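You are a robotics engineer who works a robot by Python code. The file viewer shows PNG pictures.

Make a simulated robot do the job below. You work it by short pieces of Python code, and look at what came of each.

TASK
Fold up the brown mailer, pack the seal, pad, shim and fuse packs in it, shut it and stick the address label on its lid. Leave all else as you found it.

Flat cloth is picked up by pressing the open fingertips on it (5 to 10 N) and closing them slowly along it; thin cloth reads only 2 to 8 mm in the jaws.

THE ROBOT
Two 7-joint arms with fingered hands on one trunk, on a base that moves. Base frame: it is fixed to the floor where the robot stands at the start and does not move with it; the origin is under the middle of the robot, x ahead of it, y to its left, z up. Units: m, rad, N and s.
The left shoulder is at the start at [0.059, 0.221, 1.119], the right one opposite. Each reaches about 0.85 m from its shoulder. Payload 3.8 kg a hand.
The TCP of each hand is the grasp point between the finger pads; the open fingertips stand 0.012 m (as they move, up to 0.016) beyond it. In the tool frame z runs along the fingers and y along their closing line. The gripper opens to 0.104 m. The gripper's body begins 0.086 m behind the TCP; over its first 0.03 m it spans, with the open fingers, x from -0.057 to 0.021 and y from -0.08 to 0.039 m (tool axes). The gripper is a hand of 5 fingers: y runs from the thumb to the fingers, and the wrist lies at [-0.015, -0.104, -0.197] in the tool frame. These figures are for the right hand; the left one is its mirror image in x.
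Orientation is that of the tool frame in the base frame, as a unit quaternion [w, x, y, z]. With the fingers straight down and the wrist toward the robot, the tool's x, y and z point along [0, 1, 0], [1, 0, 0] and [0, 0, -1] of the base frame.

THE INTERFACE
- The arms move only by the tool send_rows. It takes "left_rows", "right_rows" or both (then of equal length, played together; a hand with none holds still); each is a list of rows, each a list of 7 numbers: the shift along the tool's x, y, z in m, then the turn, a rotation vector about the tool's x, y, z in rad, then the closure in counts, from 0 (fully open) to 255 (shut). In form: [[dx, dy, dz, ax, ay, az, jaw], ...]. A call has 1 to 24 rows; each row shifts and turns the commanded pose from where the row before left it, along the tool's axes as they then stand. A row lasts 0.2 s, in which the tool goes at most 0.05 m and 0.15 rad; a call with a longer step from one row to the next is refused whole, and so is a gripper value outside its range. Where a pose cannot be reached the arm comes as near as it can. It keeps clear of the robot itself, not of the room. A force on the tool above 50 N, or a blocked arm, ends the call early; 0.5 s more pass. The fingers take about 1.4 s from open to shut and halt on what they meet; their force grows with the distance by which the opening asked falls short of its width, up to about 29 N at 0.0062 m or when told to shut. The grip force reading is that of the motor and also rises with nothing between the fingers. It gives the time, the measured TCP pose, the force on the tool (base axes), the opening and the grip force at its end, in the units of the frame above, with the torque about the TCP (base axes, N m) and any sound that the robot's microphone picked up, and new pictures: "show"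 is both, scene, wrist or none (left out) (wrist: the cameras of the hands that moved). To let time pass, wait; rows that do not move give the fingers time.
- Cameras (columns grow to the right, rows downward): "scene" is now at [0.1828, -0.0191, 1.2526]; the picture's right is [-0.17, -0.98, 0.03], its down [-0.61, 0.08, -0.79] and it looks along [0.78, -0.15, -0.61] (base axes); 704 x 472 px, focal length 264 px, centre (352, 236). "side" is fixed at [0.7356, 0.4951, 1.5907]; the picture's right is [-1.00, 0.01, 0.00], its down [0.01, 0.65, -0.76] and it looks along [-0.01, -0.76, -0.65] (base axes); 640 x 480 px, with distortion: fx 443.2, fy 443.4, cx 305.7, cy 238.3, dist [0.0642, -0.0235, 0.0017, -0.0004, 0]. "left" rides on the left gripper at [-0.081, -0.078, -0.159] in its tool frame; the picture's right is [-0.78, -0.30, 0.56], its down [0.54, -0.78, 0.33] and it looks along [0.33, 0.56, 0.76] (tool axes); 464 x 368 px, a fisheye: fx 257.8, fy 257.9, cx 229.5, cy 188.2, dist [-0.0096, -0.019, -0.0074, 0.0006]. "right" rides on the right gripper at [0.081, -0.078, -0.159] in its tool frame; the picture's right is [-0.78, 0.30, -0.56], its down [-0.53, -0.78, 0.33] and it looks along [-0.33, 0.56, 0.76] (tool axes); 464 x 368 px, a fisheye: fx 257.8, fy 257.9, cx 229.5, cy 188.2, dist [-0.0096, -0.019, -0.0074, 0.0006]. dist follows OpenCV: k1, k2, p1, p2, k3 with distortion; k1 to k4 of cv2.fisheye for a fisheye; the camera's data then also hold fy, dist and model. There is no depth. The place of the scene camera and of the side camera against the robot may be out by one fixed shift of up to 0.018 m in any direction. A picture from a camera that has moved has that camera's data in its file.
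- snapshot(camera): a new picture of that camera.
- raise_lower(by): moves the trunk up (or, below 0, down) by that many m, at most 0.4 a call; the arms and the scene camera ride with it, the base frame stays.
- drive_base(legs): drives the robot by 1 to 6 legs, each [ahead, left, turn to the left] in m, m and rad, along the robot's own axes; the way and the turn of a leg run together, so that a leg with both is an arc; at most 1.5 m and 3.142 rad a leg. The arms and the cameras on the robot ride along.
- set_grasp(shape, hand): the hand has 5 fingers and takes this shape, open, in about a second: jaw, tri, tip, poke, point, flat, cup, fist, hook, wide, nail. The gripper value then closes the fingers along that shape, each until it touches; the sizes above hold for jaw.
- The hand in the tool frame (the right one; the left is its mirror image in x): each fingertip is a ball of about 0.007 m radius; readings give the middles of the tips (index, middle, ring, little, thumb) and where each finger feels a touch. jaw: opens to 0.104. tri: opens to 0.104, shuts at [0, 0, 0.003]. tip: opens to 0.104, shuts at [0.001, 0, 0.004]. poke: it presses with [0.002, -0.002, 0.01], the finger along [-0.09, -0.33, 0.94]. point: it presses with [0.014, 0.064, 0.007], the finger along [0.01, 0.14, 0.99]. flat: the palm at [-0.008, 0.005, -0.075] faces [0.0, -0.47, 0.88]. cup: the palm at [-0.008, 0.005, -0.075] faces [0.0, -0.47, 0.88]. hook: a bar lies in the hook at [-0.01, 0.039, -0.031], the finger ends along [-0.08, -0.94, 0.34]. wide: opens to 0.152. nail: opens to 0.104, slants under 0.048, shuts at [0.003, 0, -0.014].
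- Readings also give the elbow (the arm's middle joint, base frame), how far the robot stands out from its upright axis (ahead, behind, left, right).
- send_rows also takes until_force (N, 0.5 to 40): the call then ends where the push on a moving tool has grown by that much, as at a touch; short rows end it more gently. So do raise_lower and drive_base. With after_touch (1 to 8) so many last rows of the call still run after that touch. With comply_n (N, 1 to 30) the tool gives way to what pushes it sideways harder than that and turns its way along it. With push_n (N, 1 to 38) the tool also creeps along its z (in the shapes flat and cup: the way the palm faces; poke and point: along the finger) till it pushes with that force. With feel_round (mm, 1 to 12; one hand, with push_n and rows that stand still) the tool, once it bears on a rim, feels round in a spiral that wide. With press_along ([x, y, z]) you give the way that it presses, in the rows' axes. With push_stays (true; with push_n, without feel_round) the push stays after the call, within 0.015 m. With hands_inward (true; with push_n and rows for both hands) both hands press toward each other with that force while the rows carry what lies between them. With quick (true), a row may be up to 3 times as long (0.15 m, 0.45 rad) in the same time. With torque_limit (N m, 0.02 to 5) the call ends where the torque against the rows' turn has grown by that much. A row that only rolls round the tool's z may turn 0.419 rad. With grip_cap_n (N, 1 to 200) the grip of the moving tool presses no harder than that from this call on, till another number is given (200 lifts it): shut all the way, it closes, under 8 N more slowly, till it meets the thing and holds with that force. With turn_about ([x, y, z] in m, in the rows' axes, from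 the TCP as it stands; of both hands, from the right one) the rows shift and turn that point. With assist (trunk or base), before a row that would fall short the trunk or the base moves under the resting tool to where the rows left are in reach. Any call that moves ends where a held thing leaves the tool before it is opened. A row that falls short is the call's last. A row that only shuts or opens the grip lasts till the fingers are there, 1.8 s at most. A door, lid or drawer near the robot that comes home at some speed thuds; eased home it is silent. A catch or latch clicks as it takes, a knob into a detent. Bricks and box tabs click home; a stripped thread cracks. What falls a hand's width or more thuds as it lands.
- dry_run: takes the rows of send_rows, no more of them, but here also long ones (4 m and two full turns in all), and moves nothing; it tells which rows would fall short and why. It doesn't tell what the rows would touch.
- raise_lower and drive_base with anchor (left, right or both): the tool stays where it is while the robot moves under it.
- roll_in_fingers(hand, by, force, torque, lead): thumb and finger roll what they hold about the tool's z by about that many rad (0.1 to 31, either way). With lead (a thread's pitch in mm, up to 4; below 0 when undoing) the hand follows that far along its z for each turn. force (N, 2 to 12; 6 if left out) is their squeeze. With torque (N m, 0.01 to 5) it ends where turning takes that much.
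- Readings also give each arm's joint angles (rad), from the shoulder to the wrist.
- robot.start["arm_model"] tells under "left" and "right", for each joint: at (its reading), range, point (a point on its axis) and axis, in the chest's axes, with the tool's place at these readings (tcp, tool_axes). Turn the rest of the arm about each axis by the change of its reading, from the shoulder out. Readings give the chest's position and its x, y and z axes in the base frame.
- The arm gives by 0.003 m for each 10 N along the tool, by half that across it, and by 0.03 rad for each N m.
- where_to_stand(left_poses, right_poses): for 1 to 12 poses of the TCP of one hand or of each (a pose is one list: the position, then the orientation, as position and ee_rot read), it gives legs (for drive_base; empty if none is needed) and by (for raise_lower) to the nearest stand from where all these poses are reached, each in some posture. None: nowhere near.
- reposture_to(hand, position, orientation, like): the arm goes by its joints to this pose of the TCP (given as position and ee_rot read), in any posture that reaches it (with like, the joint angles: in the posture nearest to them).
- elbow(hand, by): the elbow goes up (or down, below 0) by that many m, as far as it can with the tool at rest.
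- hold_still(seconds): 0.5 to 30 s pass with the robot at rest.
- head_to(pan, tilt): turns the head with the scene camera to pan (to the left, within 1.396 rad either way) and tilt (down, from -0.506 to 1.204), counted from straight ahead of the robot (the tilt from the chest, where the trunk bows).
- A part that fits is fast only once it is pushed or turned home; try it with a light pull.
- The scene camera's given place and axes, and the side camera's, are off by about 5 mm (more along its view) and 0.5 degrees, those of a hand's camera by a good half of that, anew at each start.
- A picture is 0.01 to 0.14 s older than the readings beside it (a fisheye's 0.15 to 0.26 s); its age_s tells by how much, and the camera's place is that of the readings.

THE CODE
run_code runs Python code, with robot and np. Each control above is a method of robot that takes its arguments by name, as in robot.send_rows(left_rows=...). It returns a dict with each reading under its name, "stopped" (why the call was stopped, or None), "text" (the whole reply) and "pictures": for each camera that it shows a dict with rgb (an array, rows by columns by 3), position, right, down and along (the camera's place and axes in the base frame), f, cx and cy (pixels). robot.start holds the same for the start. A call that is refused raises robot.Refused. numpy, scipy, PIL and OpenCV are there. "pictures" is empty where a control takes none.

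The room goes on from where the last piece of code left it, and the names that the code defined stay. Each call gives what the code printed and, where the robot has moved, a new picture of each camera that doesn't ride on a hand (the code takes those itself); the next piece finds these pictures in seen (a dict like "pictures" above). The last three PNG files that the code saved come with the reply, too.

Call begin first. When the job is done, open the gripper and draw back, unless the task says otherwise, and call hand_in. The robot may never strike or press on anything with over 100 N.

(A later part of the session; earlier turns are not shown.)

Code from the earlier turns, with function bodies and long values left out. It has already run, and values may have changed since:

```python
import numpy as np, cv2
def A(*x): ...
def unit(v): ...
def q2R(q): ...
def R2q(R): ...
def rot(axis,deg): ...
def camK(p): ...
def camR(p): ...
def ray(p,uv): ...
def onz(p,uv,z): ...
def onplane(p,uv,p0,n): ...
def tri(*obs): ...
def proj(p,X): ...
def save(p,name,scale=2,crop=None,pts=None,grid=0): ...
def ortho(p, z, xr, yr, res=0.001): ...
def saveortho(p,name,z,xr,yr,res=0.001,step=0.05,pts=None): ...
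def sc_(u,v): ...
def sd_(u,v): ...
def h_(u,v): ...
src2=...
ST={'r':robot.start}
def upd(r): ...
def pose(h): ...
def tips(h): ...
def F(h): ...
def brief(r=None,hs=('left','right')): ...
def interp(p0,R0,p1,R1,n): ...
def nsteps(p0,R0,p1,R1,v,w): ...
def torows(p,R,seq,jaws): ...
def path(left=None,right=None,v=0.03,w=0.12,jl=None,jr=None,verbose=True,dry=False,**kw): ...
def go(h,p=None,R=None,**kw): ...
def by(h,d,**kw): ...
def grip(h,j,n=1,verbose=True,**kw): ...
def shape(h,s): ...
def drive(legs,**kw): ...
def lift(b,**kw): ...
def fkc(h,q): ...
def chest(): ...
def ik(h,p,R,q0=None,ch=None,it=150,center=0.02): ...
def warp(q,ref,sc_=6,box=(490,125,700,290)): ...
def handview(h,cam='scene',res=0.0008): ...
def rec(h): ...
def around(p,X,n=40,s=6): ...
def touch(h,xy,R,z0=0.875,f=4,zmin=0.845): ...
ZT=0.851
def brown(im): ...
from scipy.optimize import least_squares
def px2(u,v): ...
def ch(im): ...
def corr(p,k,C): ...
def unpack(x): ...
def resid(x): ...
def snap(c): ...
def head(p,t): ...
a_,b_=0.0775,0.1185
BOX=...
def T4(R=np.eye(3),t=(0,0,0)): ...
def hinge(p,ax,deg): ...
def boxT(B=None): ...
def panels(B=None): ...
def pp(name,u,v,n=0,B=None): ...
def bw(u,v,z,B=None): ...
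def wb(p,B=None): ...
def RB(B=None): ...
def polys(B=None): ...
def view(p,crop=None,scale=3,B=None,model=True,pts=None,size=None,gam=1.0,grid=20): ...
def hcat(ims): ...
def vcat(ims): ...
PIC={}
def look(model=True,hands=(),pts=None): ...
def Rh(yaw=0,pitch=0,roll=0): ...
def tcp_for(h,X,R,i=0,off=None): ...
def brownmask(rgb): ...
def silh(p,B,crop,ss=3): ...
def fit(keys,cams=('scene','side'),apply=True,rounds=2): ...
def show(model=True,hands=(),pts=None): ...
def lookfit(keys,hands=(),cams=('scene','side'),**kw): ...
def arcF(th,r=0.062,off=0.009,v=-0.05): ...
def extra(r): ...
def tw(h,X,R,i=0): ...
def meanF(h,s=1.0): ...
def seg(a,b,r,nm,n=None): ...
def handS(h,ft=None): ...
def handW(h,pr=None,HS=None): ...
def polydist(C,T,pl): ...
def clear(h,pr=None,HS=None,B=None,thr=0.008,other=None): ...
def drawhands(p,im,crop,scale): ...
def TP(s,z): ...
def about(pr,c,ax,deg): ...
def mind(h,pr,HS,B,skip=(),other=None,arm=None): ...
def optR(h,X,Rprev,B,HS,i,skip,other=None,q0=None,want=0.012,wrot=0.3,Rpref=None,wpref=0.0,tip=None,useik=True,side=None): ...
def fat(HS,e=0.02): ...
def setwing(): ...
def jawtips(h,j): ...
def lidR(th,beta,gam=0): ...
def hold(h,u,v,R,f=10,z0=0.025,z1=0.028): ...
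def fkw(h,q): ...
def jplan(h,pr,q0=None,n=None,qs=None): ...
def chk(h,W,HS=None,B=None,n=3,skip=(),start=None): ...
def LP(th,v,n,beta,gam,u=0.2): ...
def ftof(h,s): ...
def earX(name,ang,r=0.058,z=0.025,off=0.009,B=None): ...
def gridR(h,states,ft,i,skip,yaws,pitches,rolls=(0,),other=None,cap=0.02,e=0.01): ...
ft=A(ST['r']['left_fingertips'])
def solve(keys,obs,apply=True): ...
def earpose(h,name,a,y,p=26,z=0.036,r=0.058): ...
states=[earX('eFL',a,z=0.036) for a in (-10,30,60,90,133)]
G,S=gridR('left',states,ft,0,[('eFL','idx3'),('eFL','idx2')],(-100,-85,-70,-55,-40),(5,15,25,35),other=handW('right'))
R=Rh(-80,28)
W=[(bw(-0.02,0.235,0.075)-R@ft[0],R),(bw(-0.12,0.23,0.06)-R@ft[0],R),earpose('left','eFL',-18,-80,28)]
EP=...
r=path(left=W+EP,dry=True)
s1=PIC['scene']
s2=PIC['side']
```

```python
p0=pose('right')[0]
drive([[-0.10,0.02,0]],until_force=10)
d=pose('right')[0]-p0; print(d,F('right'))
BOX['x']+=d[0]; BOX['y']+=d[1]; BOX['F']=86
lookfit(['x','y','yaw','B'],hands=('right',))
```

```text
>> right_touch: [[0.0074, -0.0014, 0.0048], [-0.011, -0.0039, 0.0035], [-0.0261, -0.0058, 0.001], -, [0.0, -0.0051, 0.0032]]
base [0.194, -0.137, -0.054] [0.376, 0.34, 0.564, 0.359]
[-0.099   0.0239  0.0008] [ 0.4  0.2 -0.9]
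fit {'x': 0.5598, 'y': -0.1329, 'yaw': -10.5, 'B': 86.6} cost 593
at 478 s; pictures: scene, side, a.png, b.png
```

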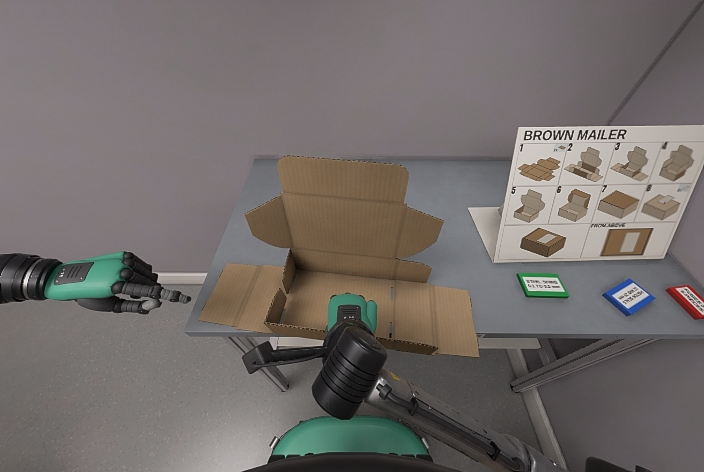

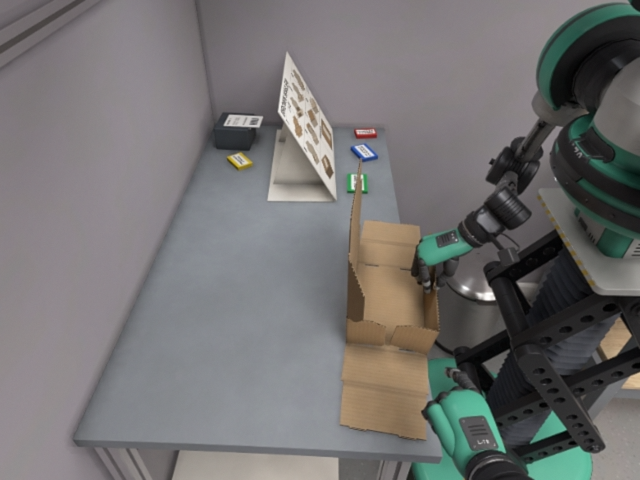

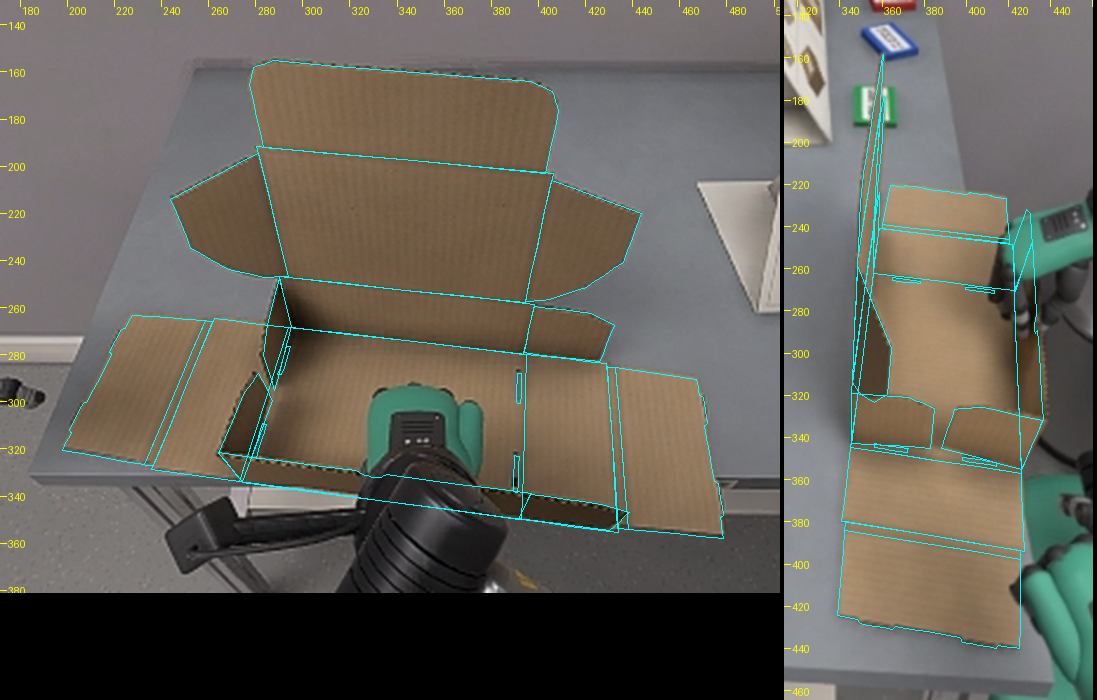

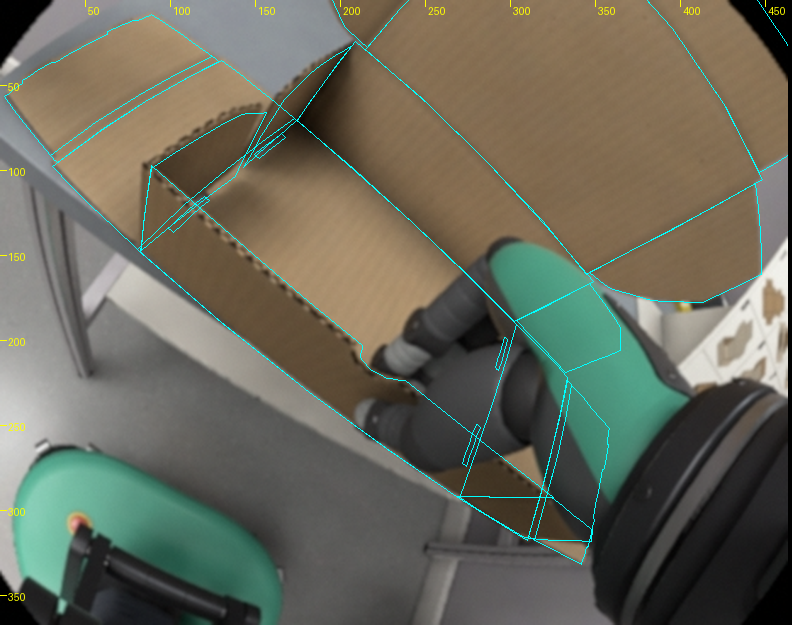

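```python
grip('right',150,grip_cap_n=200,verbose=False)
by('right',[0,0,0.07],verbose=False,v=0.015)
lookfit(['x','y','yaw','B'])
go('right',bw(-0.07,-0.24,0.13),Rh(50,10),verbose=False)
shape('right','point'); shape('left','jaw'); grip('left',100,verbose=False)
R=Rh(-8,-4); P=tcp_for('left',bw(-0.038,0.05,0.011),R,1); u_,v_,_=wb(P)
print(ik('left',P,R)[:4],clear('left',(P,R)))
W,s=jplan('left',(bw(u_,v_,0.115),R)); W[0]=(W[0][0]+A(0,0,0.02),W[0][1]); chk('left',W)
r=path(left=W+[(P,R)],dry=True)
ft=A(ST['r']['right_fingertips'])
EPB=[earpose('right','eBR',a,y) for a,y in ((0,80),(15,80),(30,78),(45,76),(60,74),(75,72),(90,70),(105,68),(120,66),(133,64))]
for e in (EPB[0],EPB[-1]): s=ik('right',*e); print(s[:4],s[4][5])
```

```text
fit {'x': 0.559, 'y': -0.1327, 'yaw': -10.3, 'B': 86.5} cost 906
(array([-0.241 ,  0.4593, -0.5822,  2.3374, -0.05  , -1.3313,  0.4882]), np.float64(4.1577477467899106e-08), np.float64(2.161289331696881e-06), np.float64(0.17583582736181347)) base:idx3 -1,mid3 0,ring3 4 | table:idx3 2 | other:wrist-cam 17
closest: [('other', -28, 9), ('F', -11, 5), ('eFL', -10, 5), ('SL', 0, 5), ('table', 2, 5)]
left hand would fall short: row 10 (row 10: joint 4 at its end (1 is at the shoulder); short by 0.011 m and 0.07 rad; another posture of the arm reaches the last pose; with assist the robot looks for a place from which the rows are in reach)
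left fingertips at the last pose, as now bent (base frame): [[0.525, -0.094, 0.862], [0.53, -0.078, 0.862], [0.536, -0.062, 0.866], [0.543, -0.049, 0.878], [0.453, -0.064, 0.868]]
(array([ 0.114 ,  0.7225, -0.2317,  1.4825,  1.8436, -1.1397, -1.5045]), np.float64(3.03751454429535e-08), np.float64(7.332164279996122e-06), np.float64(0.8674792077144142)) [ 0.5605 -0.5515  0.9914]
(array([ 0.723 ,  1.2075, -1.5124,  1.9892,  0.507 ,  0.071 ,  0.389 ]), np.float64(3.123760232972897e-08), np.float64(1.2291676347310748e-05), np.float64(0.5240363201949767)) [ 0.4583 -0.4276  0.995 ]
at 487 s; pictures: scene, side, a.png
```

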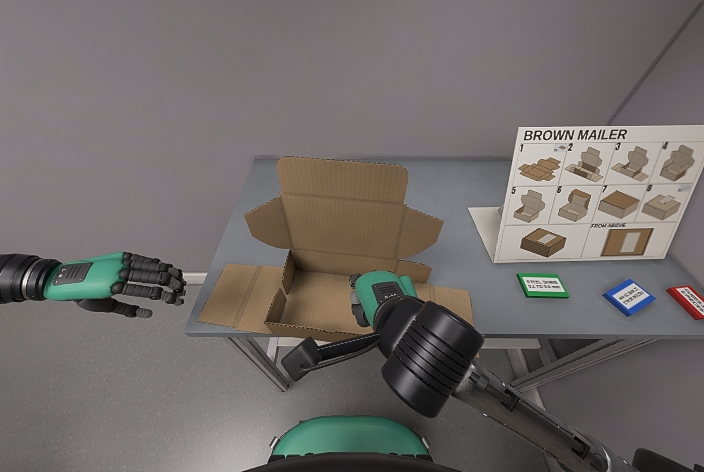

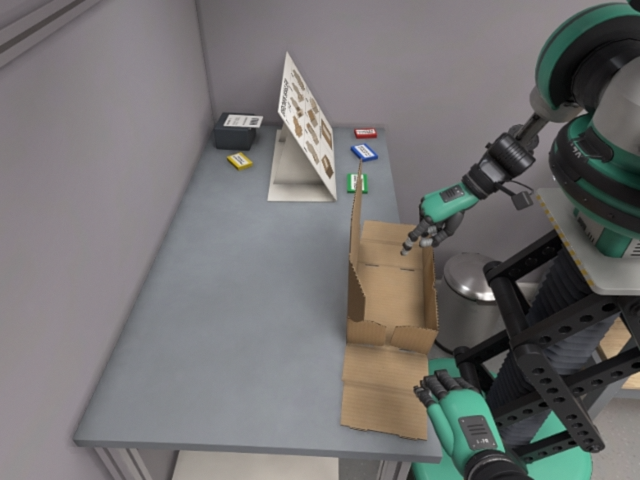

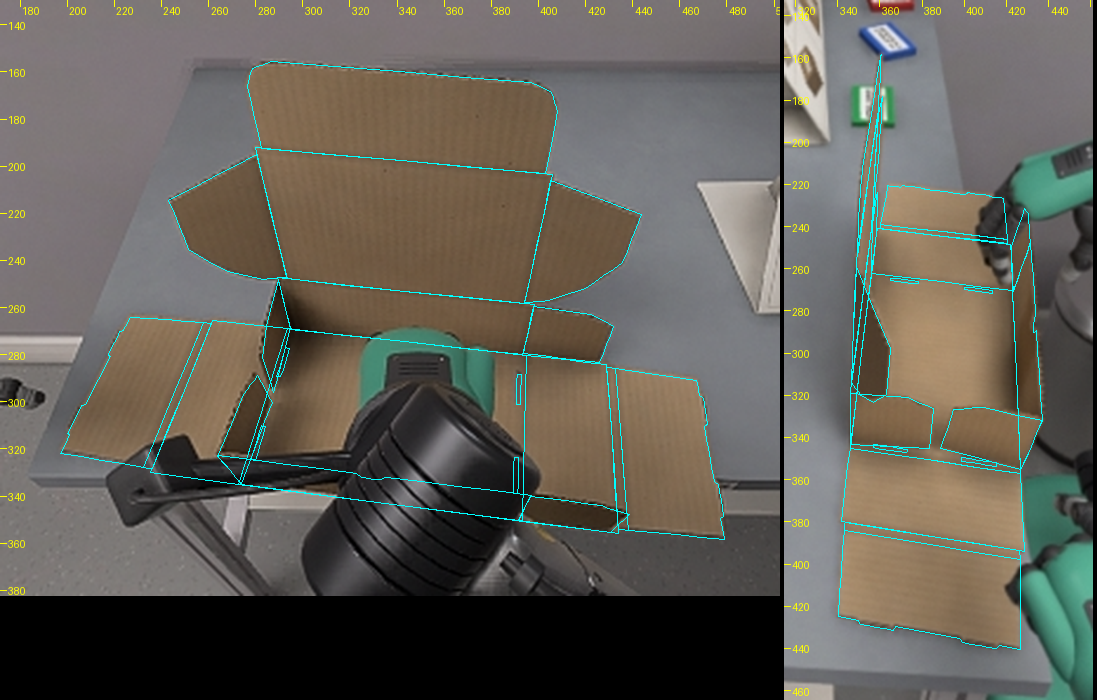

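```python
brief(); print(wb(pose('right')[0]),(RB().T@pose('right')[1]).round(2),wb(tips('right')),clear('right',thr=0.05))
```

```text
L [0.5295, 0.1713, 0.9529] F [-0.6, -0.1, 0.5] gap 0.0634 gf 0.1 jaw q [-0.384, 0.935, 0.33, 1.719, 2.108, -1.459, -1.581]
R [0.4783, -0.182, 0.9729] F [-0.4, 0.6, -1.0] gap 0.0961 gf 0.0 point q [0.131, 0.452, -0.941, 2.51, -0.171, -1.737, 0.84]
  >> left_mean force: [0.27, -0.23, 0.07]
  >> right_mean force: [0.12, -0.14, 0.02]
[-0.0706 -0.0629  0.1219] [[-0.27  0.96  0.03]
 [ 0.96  0.27  0.02]
 [ 0.01  0.03 -1.  ]] [[-0.0139 -0.0321  0.1246]
 [-0.0772 -0.0757  0.1777]
 [-0.0752 -0.0907  0.1845]
 [-0.0725 -0.1027  0.1883]
 [-0.0461 -0.0379  0.1502]] other:idx2-mid2 274
at 487 s; pictures: none, as the robot has not moved
```

```python
src2=src2.replace("    if verbose:\n        for h in W:\n            p,R=pose(h); print","    if verbose or (not kw.get('until_force') and (r['stopped'] or any(np.linalg.norm(pose(h)[0]-cur[h][0])>0.008 for h in W))):\n        if not verbose: print('!!',r['stopped'])\n        for h in W:\n            p,R=pose(h); print")
i0=src2.index('def path('); i1=src2.index('def go(')
exec(src2[i0:i1])
drive([[-0.062,0.078,-0.126]])
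R2=Rh(70,20)
W,s=jplan('right',(bw(0.02,-0.26,0.11)-R2@ft[0],R2),q0=[0.3,0.8,-0.5,1.7,1.5,-1,-1]); W=[(w[0]+A(0,0,max(0,ZT+0.12-w[0][2])),w[1]) for w in W[:-1]]+W[-1:]; chk('right',W); print(s[:4])
r=path(right=W,dry=True)
if 'every row' in r['text']: path(right=W,w=0.14)
W=[(bw(-0.05,0.2,0.13),Rh(-45,10)),(bw(u_,v_,0.115),R)]; chk('left',W+[(P,R)])
r=path(left=W+[(P,R)],dry=True)
if 'every row' in r['text']:
    path(left=W,w=0.14); hold('left',u_,v_,R,f=15,z0=0.11)
lookfit(['x','y','yaw','B'])
```

```text
base [0.1418, -0.0524, -0.18] [0.377, 0.381, 0.562, 0.405]
closest: [('F', 8, 2), ('eFR', 13, 4), ('WR', 77, 6), ('base', 84, 3), ('SR', 87, 4)]
(array([ 0.1229,  0.8819, -0.0165,  1.5051,  1.8425, -1.3316, -1.3664]), np.float64(3.657029207594434e-08), np.float64(7.650108699847068e-06), np.float64(0.6755420704550248))
every row is in reach
right fingertips at the last pose, as now bent (base frame): [[0.532, -0.39, 0.961], [0.51, -0.476, 0.99], [0.521, -0.487, 0.995], [0.53, -0.495, 0.999], [0.509, -0.422, 0.975]]
R [ 0.516  -0.4456  0.9382] err [ 0.0013  0.0046 -0.0009] ang 0.3 F [-0.9, 0.1, 0.8] gap 0.0961 gf 0.0
closest: [('base', 0, 2), ('table', 2, 2), ('F', 9, 2), ('eFL', 16, 2), ('eBL', 29, 2)]
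every row is in reach
left fingertips at the last pose, as now bent (base frame): [[0.526, -0.094, 0.863], [0.531, -0.078, 0.863], [0.537, -0.062, 0.867], [0.544, -0.049, 0.879], [0.454, -0.064, 0.869]]
L [ 0.4925 -0.0776  0.9694] err [ 0.0018 -0.0023  0.0034] ang 0.2 F [-0.4, -0.7, -0.8] gap 0.0634 gf 0.1
hold [-0.0772  0.0446  0.0153] [-2.9  3.3 16. ]
fit {'x': 0.559, 'y': -0.1329, 'yaw': -10.3, 'B': 86.5} cost 980
at 502 s; pictures: scene, side, a.png
```

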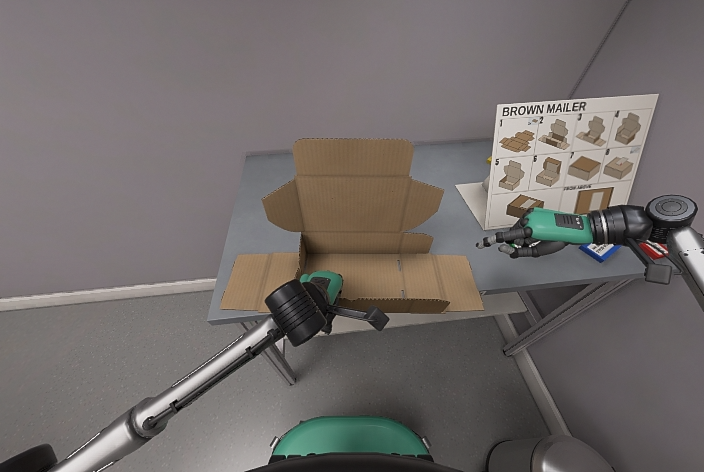

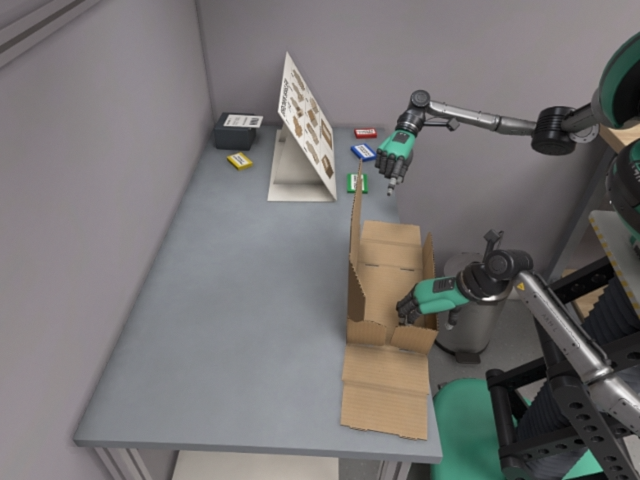

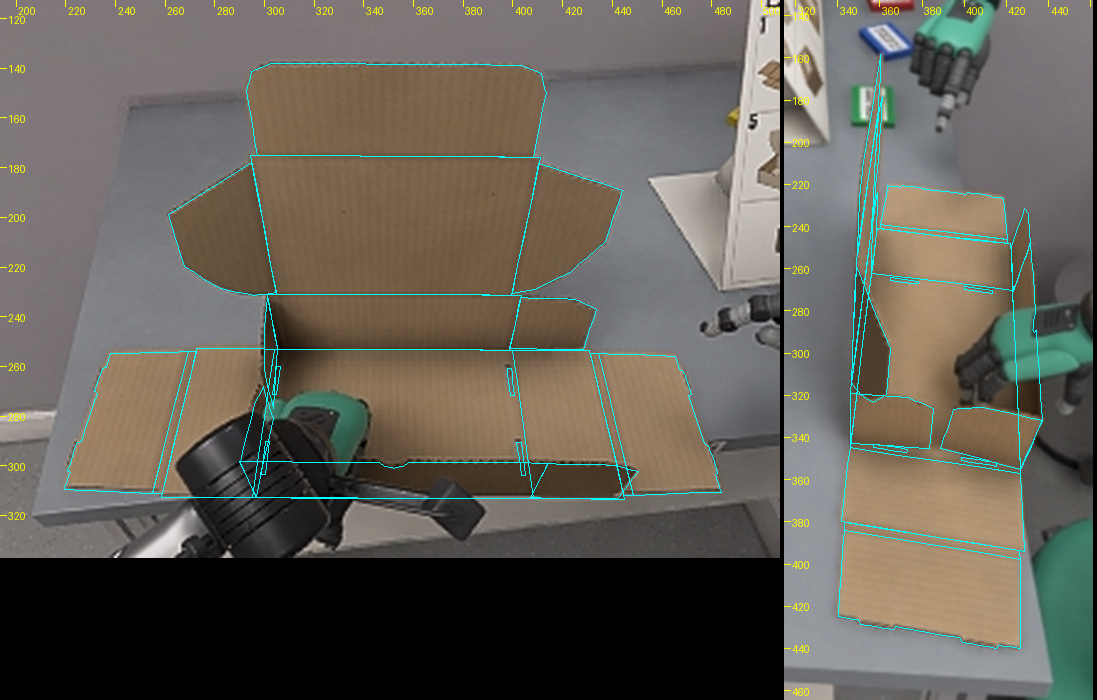

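```python
def quadT(p0,p1,p2):
    p0,p1,p2=A(p0),A(p1),A(p2); e1=unit(p1-p0); n=unit(np.cross(p1-p0,p2-p0)); e2=np.cross(n,e1); return T4(np.stack([e1,e2,n],1),p0),lambda P:[((A(q)-p0)@e1,(A(q)-p0)@e2) for q in P]
OBST={}
def addpoly(name,P):
    T,f=quadT(*P[:3]); OBST[name]=(T,f(P))
addpoly('card',[(0.6475,-0.5097,0.853),(0.636,-0.935,0.853),(0.787,-0.93,1.119),(0.798,-0.504,1.119)])
addpoly('cardleg',[(0.68,-0.60,0.853),(0.83,-0.595,0.853),(0.76,-0.597,1.03)])
addpoly('cardfoot',[(0.6475,-0.5097,0.854),(0.842,-0.512,0.854),(0.83,-0.935,0.854),(0.636,-0.935,0.854)])
addpoly('wallR',[(-0.5,-0.955,0.3),(1.2,-0.955,0.3),(1.2,-0.955,2),(-0.5,-0.955,2)])
addpoly('wallB',[(1.06,-1,0.8),(1.14,0.4,0.8),(1.14,0.4,2),(1.06,-1,2)])
addpoly('green',[(0.565,-0.54,0.866),(0.625,-0.54,0.866),(0.625,-0.625,0.866),(0.565,-0.625,0.866)])
_mind=mind
def mind(h,pr,HS,B,skip=(),other=None):
    d=_mind(h,pr,HS,B,skip,other); C,r,n=handW(h,pr,HS)
    if C[:,1].min()<-0.42 or C[:,0].max()>0.95:
        for k,(T,pl) in OBST.items(): d[k]=(polydist(C,T,pl)-r).min()
    return d
R=Rh(80,26); ft=A(ST['r']['right_fingertips'])
W=[(bw(0.105,-0.23,0.07)-R@ft[0],R),earpose('right','eBR',-10,80)]
EPB=[earpose('right','eBR',a,y) for a,y in ((0,80),(15,80),(30,78),(45,76),(60,74),(75,72),(90,70),(105,68),(120,66),(133,64))]
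chk('right',W)
r=path(right=W+EPB,dry=True)
if 'every row' in r['text']:
    path(right=W,v=0.015)
    path(right=EPB,v=0.006,verbose=False); print(meanF('right',0.7))
    path(right=EPB[::-1][1:5],v=0.01,verbose=False)
    by('right',RB()@A(-0.01,-0.05,0.03),verbose=False)
    BOX['eBR']=93
    lookfit(['x','y','yaw','B'],hands=('left','right'))
```

```text
closest: [('eBR', 6, 1), ('IR', 24, 1), ('table', 25, 1), ('SR', 31, 1), ('TR', 32, 1)]
every row is in reach
right fingertips at the last pose, as now bent (base frame): [[0.577, -0.221, 0.891], [0.544, -0.307, 0.911], [0.553, -0.319, 0.915], [0.562, -0.328, 0.919], [0.55, -0.251, 0.901]]
  >> left_still pressing with: 15
  >> left_touch: [[-0.0106, 0.0408, 0.0116], [0.0087, 0.0384, 0.0116], -, -, -]
R [ 0.6203 -0.3775  0.8606] err [ 0.0011 -0.0008  0.0013] ang 0.1 F [-0.3, 0.3, 0.1] gap 0.0961 gf 0.1
(array([-0.4 , -1.3 ,  0.09]), [[0.0101, 0.0686, 0.0052], None, None, None, None])
fit {'x': 0.5591, 'y': -0.1329, 'yaw': -10.4, 'B': 84.8} cost 1028
at 516 s; pictures: scene, side, a.png, b.png
```

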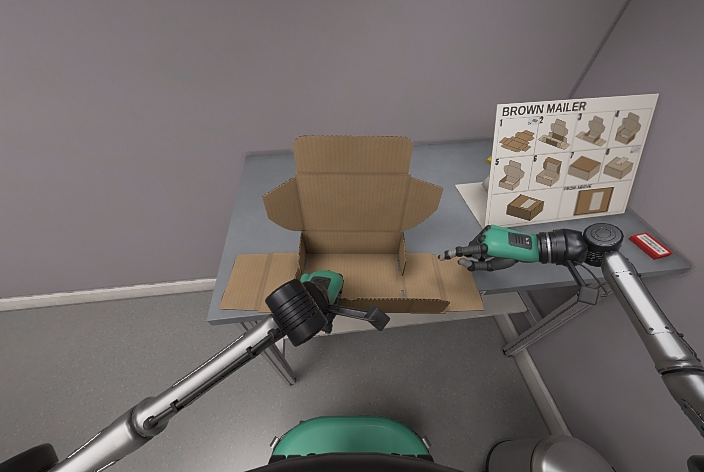

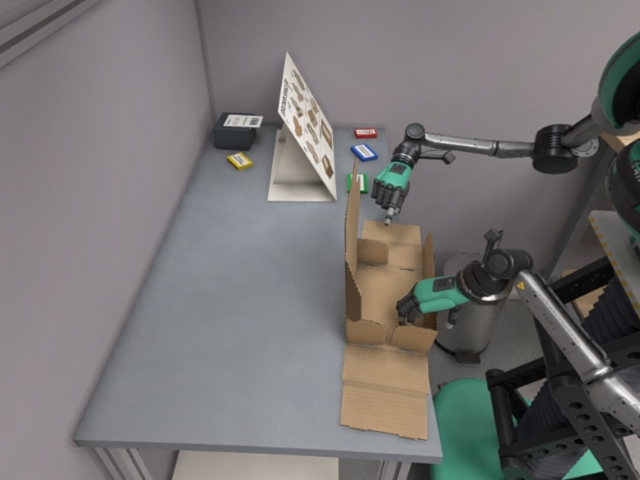

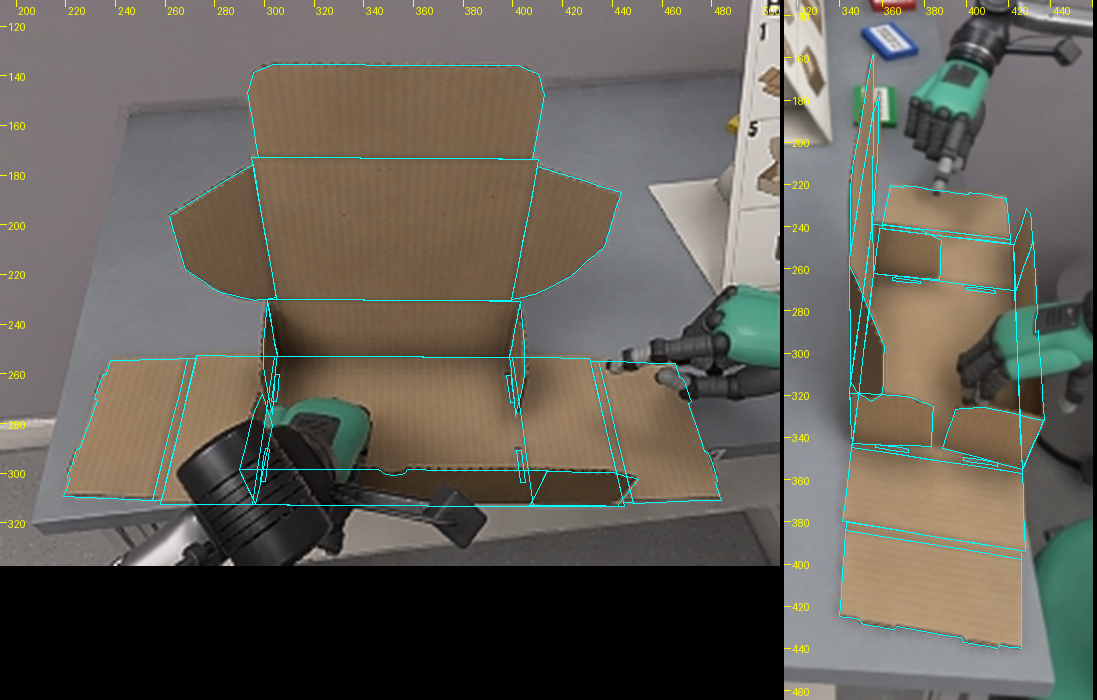

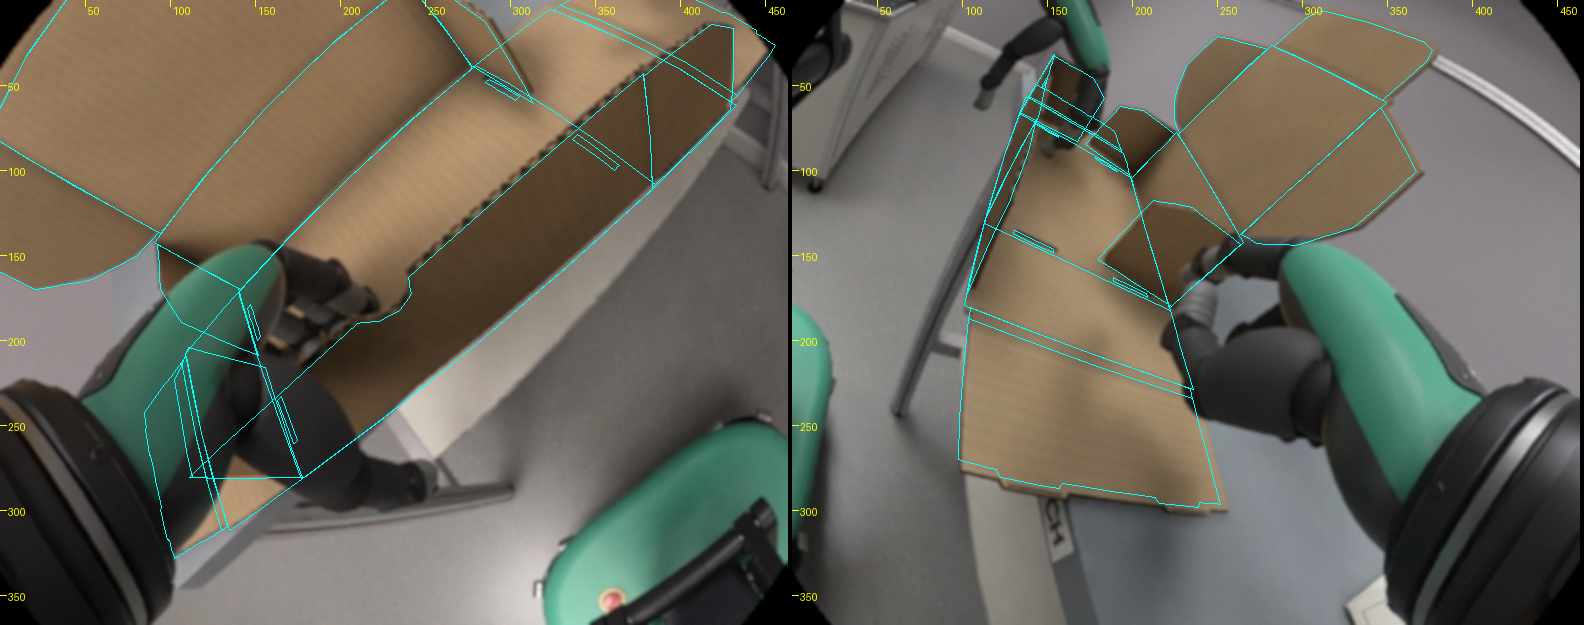

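```python
R=Rh(80,30)
def fp(u,v,z,R=None): R=R if R is not None else Rh(80,30); return (bw(u,v,z)-R@ft[0],R)
W=[fp(0.11,-0.20,0.06),fp(0.105,-0.10,0.055),fp(0.0865,-0.10,0.055)]
chk('right',W[:2]); print(clear('right',W[2],B=dict(BOX,B=90)))
path(right=W[:2],v=0.012,verbose=False); path(right=W[2:],v=0.004); print(wb(tips('right')[0]))
path(right=[fp(0.105,-0.10,0.055),fp(0.11,-0.22,0.065)],v=0.015,verbose=False)
BOX['B']=90; lookfit(['x','y','yaw','B'])
R=Rh(80,28)
W=[fp(-0.02,-0.24,0.075,R),fp(-0.12,-0.23,0.06,R),earpose('right','eFR',-18,80,28)]
chk('right',W)
EP=[earpose('right','eFR',a,y,28) for a,y in ((0,80),(15,80),(30,80),(45,80),(60,80),(75,80),(90,82),(105,85),(120,88),(133,90))]
print(clear('right',EP[-1],B=dict(BOX,eFR=133)))
r=path(right=W+EP,dry=True)
if 'every row' in r['text']:
    path(right=W,v=0.02,verbose=False)
    path(right=EP,v=0.006,verbose=False); print(meanF('right',0.7))
    path(right=EP[::-1][1:5],v=0.01,verbose=False)
    by('right',RB()@A(0.0,-0.05,0.03),verbose=False)
    BOX['eFR']=93
    lookfit(['x','y','yaw','B'],hands=('left','right'))
```

```text
closest: [('WR', 0, 1), ('B', 9, 1), ('LID', 9, 1), ('eBR', 10, 1), ('SR', 39, 1)]
B:idx2 -2,idx3 -1,idx1 7 | LID:idx2 -1,idx3 3,idx1 6 | WR:idx1 -6,idx2 -2,palm -2 | eBR:idx2 0,idx3 6 | other:idx3-idx1 149
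  >> left_still pressing with: 15
  >> left_touch: [-, [0.0089, 0.0379, 0.012], -, -, -]
  >> right_touch: [[0.0203, 0.0547, -0.0451], -, -, -, -]
R [ 0.62   -0.3037  0.873 ] err [-0.0005 -0.0009 -0.0012] ang 0.5 F [1.8, -2.2, -0.4] gap 0.096 gf 0.1
[ 0.0875 -0.102   0.0533]
fit {'x': 0.5589, 'y': -0.1331, 'yaw': -10.4, 'B': 90.7} cost 754
closest: [('eFR', 14, 2), ('IR', 30, 2), ('SR', 34, 2), ('TR', 38, 2), ('F', 49, 2)]
eFR:idx3 0,idx2 2 | other:idx3-idx1 91
every row is in reach
right fingertips at the last pose, as now bent (base frame): [[0.514, -0.21, 0.891], [0.522, -0.301, 0.908], [0.536, -0.309, 0.912], [0.547, -0.313, 0.916], [0.503, -0.248, 0.9]]
(array([ 0.4 , -0.93,  0.16]), [[0.0194, 0.0681, 0.0053], None, None, None, None])
fit {'x': 0.5589, 'y': -0.1328, 'yaw': -10.5, 'B': 90.7} cost 1033
at 539 s; pictures: scene, side, a.png, b.png
```

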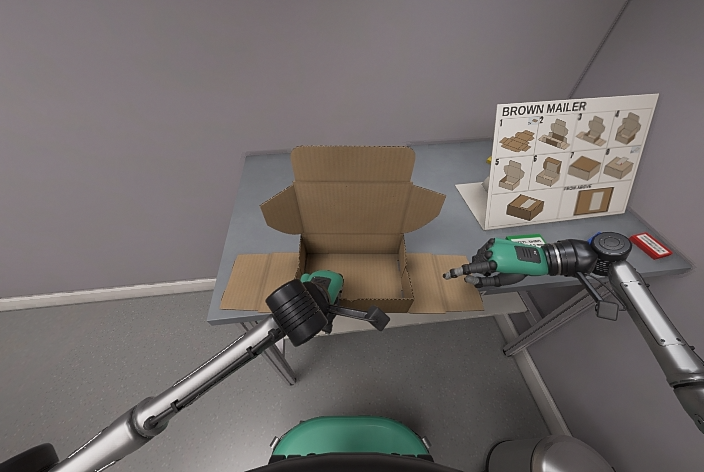

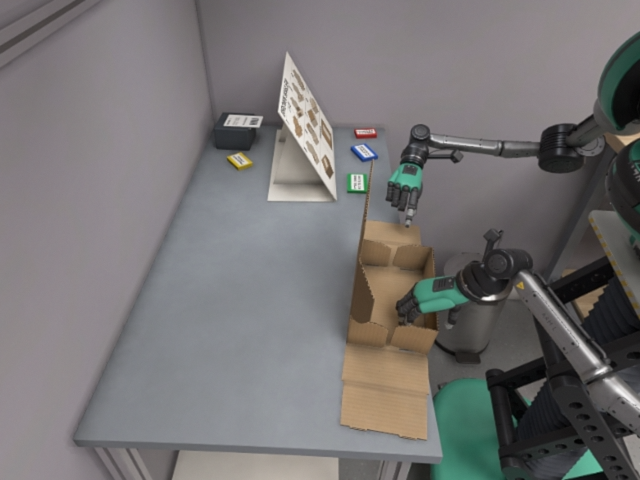

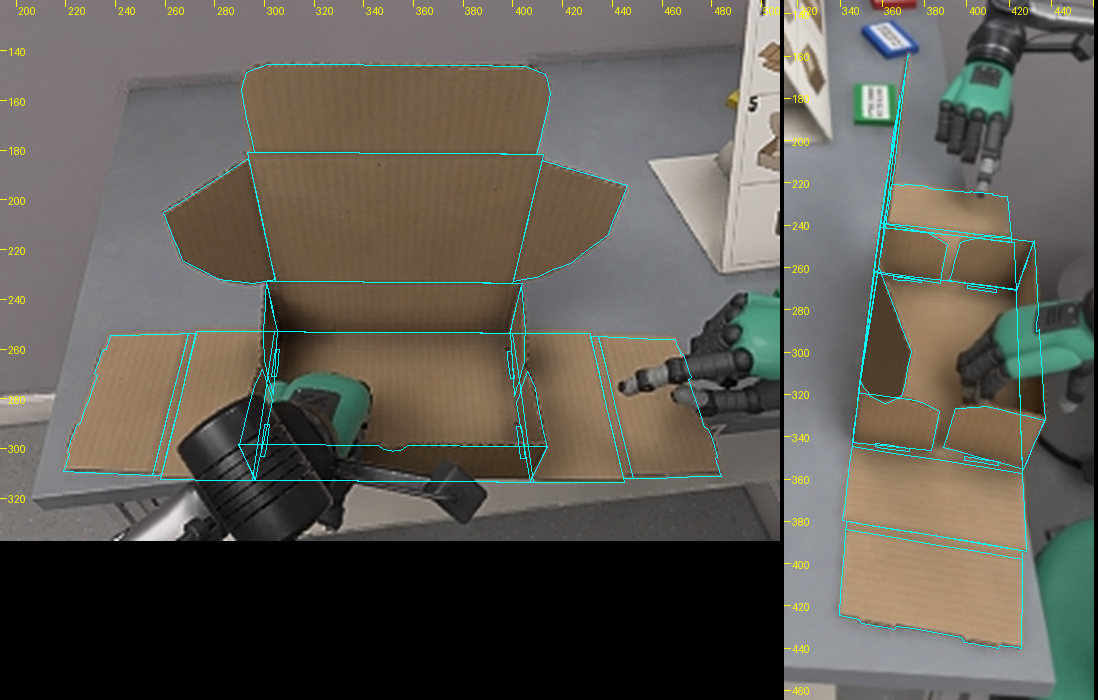

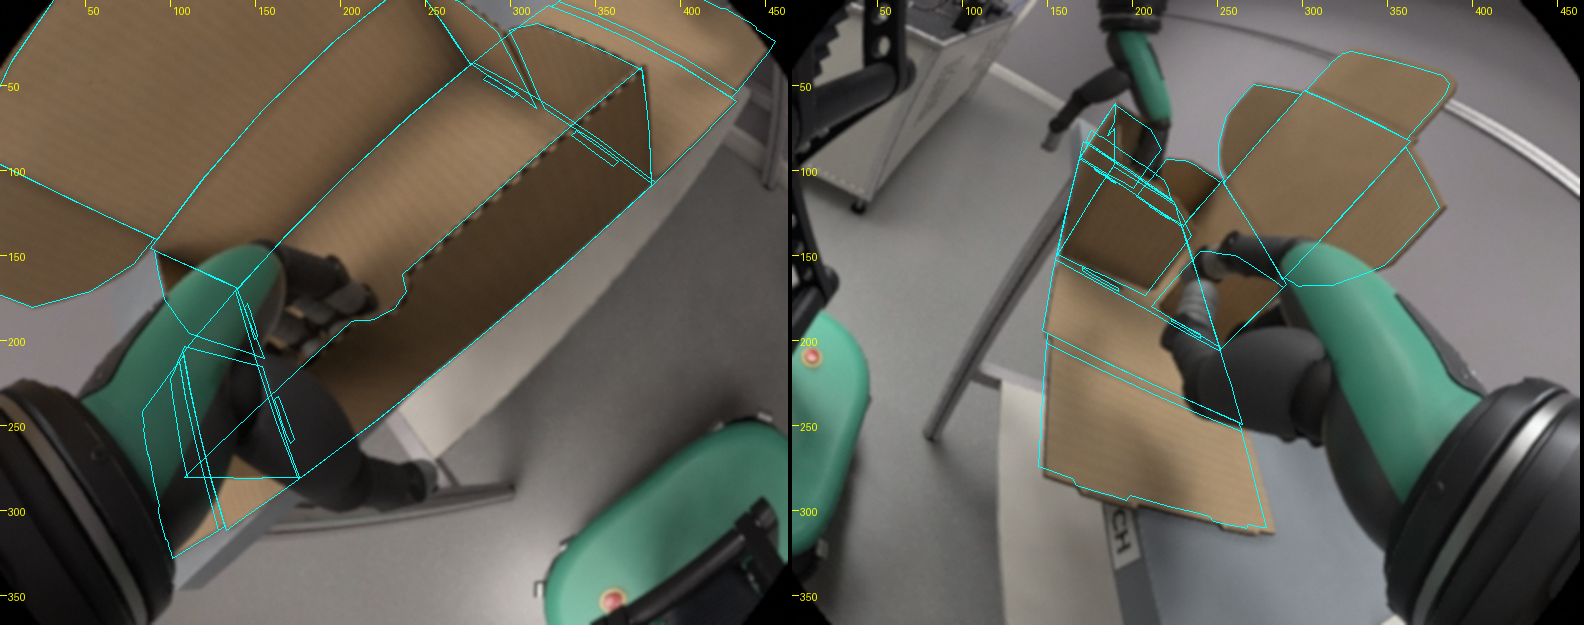

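```python
R=Rh(55,25)
W=[fp(-0.125,-0.17,0.07,R),fp(-0.105,-0.095,0.058,R),fp(-0.0845,-0.095,0.058,R)]
chk('right',W[:2]); print(clear('right',W[2],B=dict(BOX,F=91)))
path(right=W[:2],v=0.015,verbose=False); path(right=W[2:],v=0.004); print(wb(tips('right')[0]))
path(right=[W[1],fp(-0.125,-0.2,0.08,Rh(70,25))],v=0.015,verbose=False)
shape('right','nail'); grip('right',150,verbose=False); ft=A(ST['r']['right_fingertips']); print(ft)
R=Rh(85,30)
W=[tw('right',bw(-0.055,-0.305,0.05),R,4),tw('right',bw(-0.055,-0.305,-0.011),R,4),tw('right',bw(-0.055,-0.266,-0.011),R,4)]
chk('right',W); print(clear('right',W[-1]))
r=path(right=W,dry=True)
BOX['F']=90
if 'every row' in r['text']:
    path(right=W[:1]); path(right=W[1:],v=0.006,until_force=3)
lookfit(['x','y','yaw','B'],hands=('left','right'))
```

```text
closest: [('F', 11, 1), ('eFR', 18, 1), ('base', 53, 1), ('IR', 55, 0), ('SR', 57, 1)]
F:idx2 -3,idx3 -2 | other:idx1-cam 100
  >> left_still pressing with: 15
  >> left_touch: [-, [0.0084, 0.0378, 0.0118], -, -, -]
  >> right_touch: [[0.0111, 0.0699, 0.0044], -, -, -, -]
R [ 0.4257 -0.2637  0.8809] err [-0.0022 -0.0029 -0.0011] ang 0.3 F [-0.8, 0.2, 0.6] gap 0.0 gf 0.1
[-0.0867 -0.0995  0.0555]
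[[ 0.0015  0.0281 -0.014 ]
 [-0.009  -0.0044 -0.0477]
 [-0.0249 -0.007  -0.0557]
 [-0.0357 -0.008  -0.0621]
 [ 0.0008 -0.0282 -0.0148]]
closest: [('IR', 1, 2), ('TR', 10, 2), ('table', 11, 2), ('SR', 15, 2), ('eFR', 76, 2)]
IR:thumb2 2,thumb3 3,mid2 5 | other:idx1-cam 203
every row is in reach
right fingertips at the last pose, as now bent (base frame): [[0.471, -0.337, 0.867], [0.469, -0.383, 0.879], [0.483, -0.393, 0.885], [0.492, -0.4, 0.89], [0.458, -0.386, 0.839]]
  >> left_still pressing with: 15
  >> left_touch: [-, [0.0093, 0.0378, 0.0122], -, -, -]
R [ 0.4589 -0.3902  0.904 ] err [0.0004 0.002  0.0017] ang 0.3 F [0.0, -0.7, -0.3] gap 0.0421 gf 0.0
  >> left_still pressing with: 15
  >> left_touch: [-, [0.0092, 0.0377, 0.0121], -, -, -]
R [ 0.4661 -0.3563  0.8395] err [ 0.0005 -0.0024 -0.0018] ang 0.4 F [-0.5, 0.6, 0.0] gap 0.0421 gf 0.1
fit {'x': 0.5589, 'y': -0.1328, 'yaw': -10.5, 'B': 90.7} cost 955
at 554 s; pictures: scene, side, a.png, b.png
```

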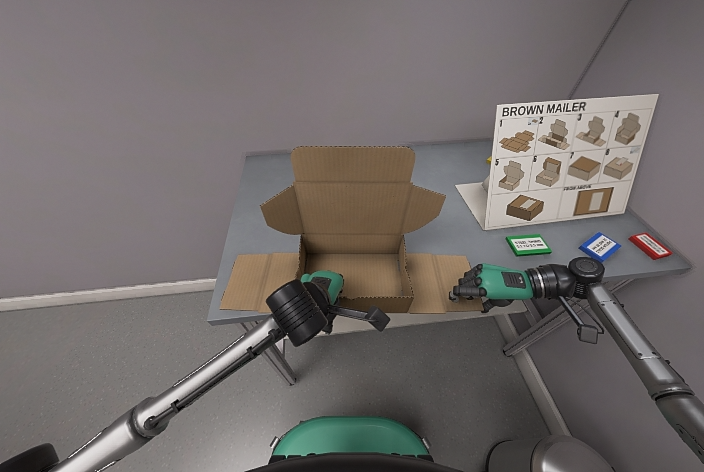

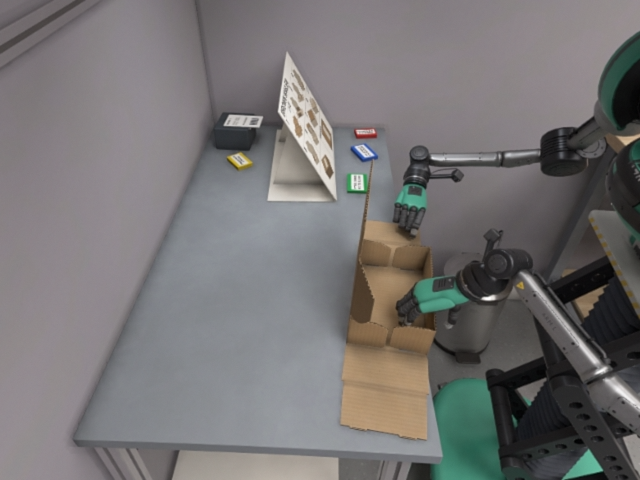

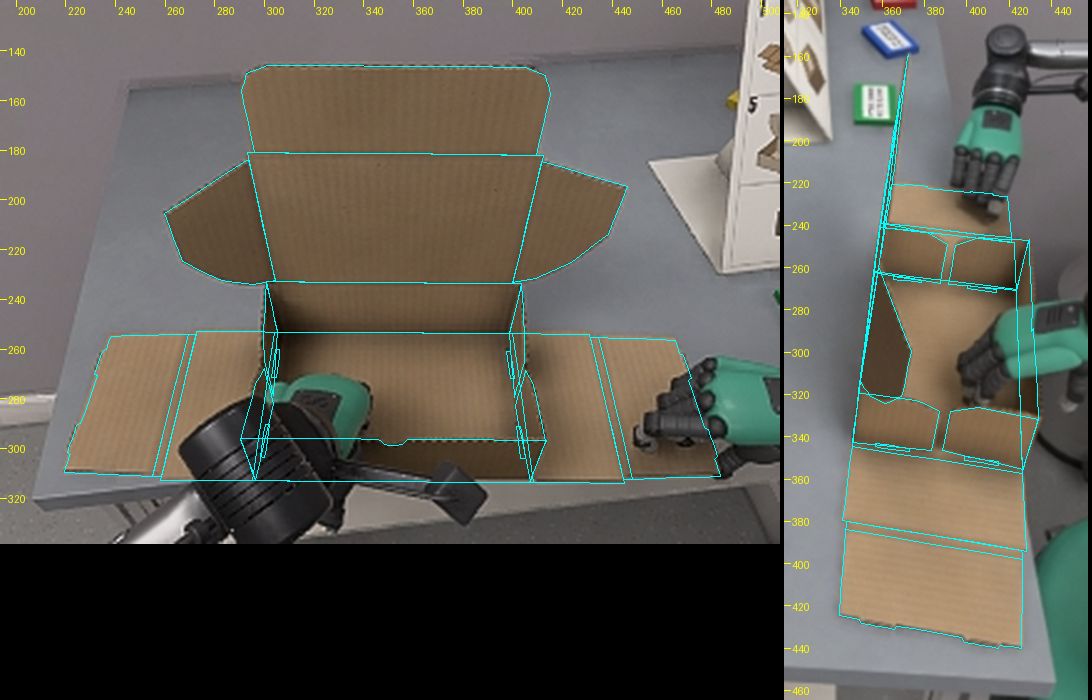

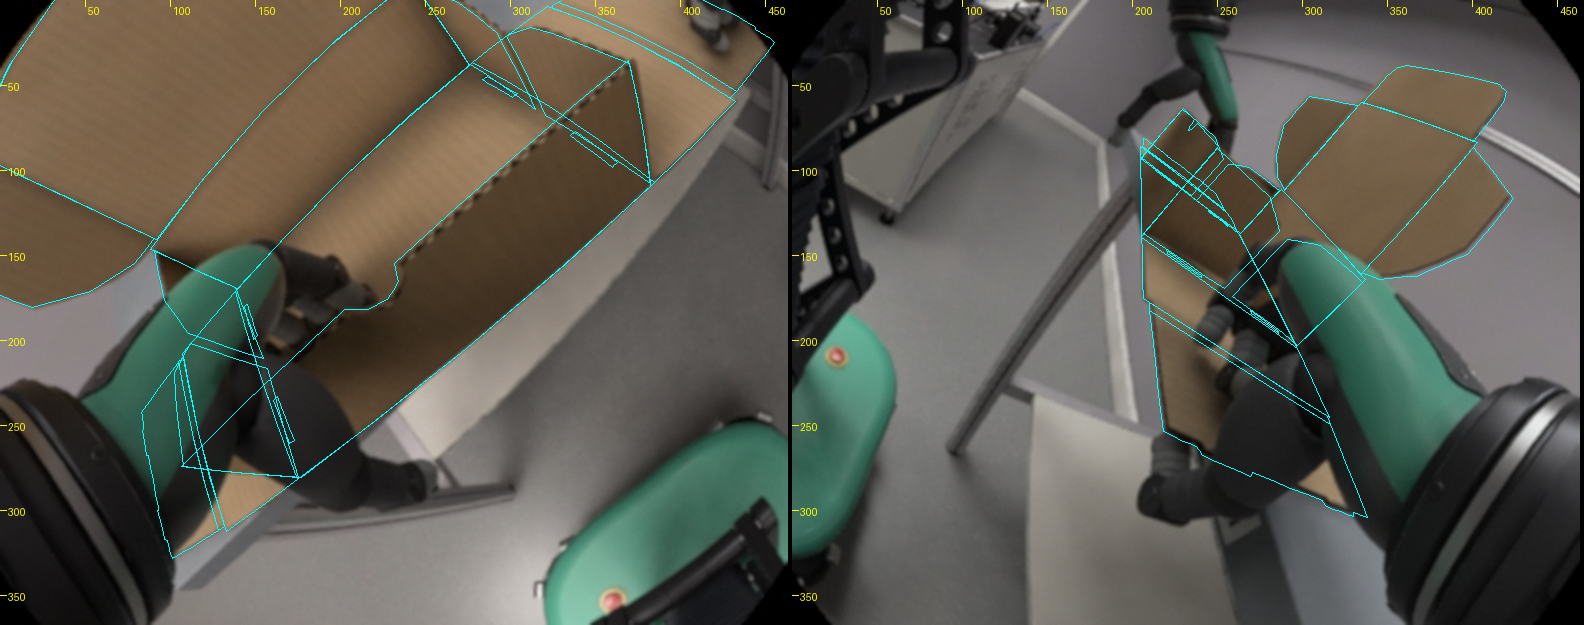

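```python
def sideX(n,S,T,I,u,rho=0.060,off=0.009):
    s=1 if n=='L' else -1; B=dict(BOX); B.update({'S'+n:S,'T'+n:T,'I'+n:I}); return pp('I'+n,u,s*(0.2035+rho),-off,B),B
PL=[]
for S,T,u,pt in ((5,2,-0.053,28),(12,4,-0.045,26),(22,5,-0.035,24),(35,5,-0.028,20),(50,5,-0.025,16),(65,5,-0.025,12),(78,5,-0.025,10),(89,6,-0.025,8)):
    X,B=sideX('R',S,T,T,u); pr=tw('right',X,Rh(88,pt),4); PL.append(pr); print(S,clear('right',pr,B=B))
r=path(right=PL,dry=True)
if 'every row' in r['text']:
    for pr in PL[:5]: path(right=[pr],v=0.006,verbose=False); print(meanF('right',0.5))
    BOX.update(SR=50,TR=5,IR=5)
    lookfit(['x','y','yaw','SR','TR','IR'],hands=('left','right'))
```

```text
5 IR:thumb2 -1,thumb3 -1,thumb1 7 | other:idx1-cam 189
12 IR:thumb3 0,thumb2 2,thumb1 7 | other:idx1-cam 181
22 IR:thumb3 -1,thumb2 5,thumb1 8 | other:idx1-cam 170
35 IR:thumb3 -1 | other:idx1-cam 154
50 IR:thumb3 0 | other:idx1-cam 134
65 IR:thumb3 0,ring2 6,ring3 7 | other:idx1-cam 115
78 IR:thumb3 0,ring2 4,ring3 5 | other:idx2-palm 94
89 IR:thumb3 -1,ring2 4,ring3 5 | other:idx2-palm 71
every row is in reach
right fingertips at the last pose, as now bent (base frame): [[0.526, -0.188, 1.005], [0.528, -0.226, 1.033], [0.543, -0.233, 1.04], [0.553, -0.237, 1.047], [0.514, -0.243, 0.998]]
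(array([-0.02, -0.29, -0.14]), None)
(array([-0.6 , -0.16, -0.82]), [None, None, None, None, [0.0007, -0.0241, -0.02]])
(array([-0.16, -0.21, -0.6 ]), [None, None, None, None, [0.0009, -0.0234, -0.0193]])
(array([-0.33, -0.22, -1.01]), [None, None, None, None, [0.0008, -0.0228, -0.0179]])
(array([-0.43, -0.78, -0.67]), [None, None, None, None, [0.0011, -0.0218, -0.0173]])
fit {'x': 0.559, 'y': -0.1328, 'yaw': -10.5, 'SR': 49.9, 'TR': 3.2, 'IR': 9.2} cost 732
at 564 s; pictures: scene, side, a.png, b.png
```

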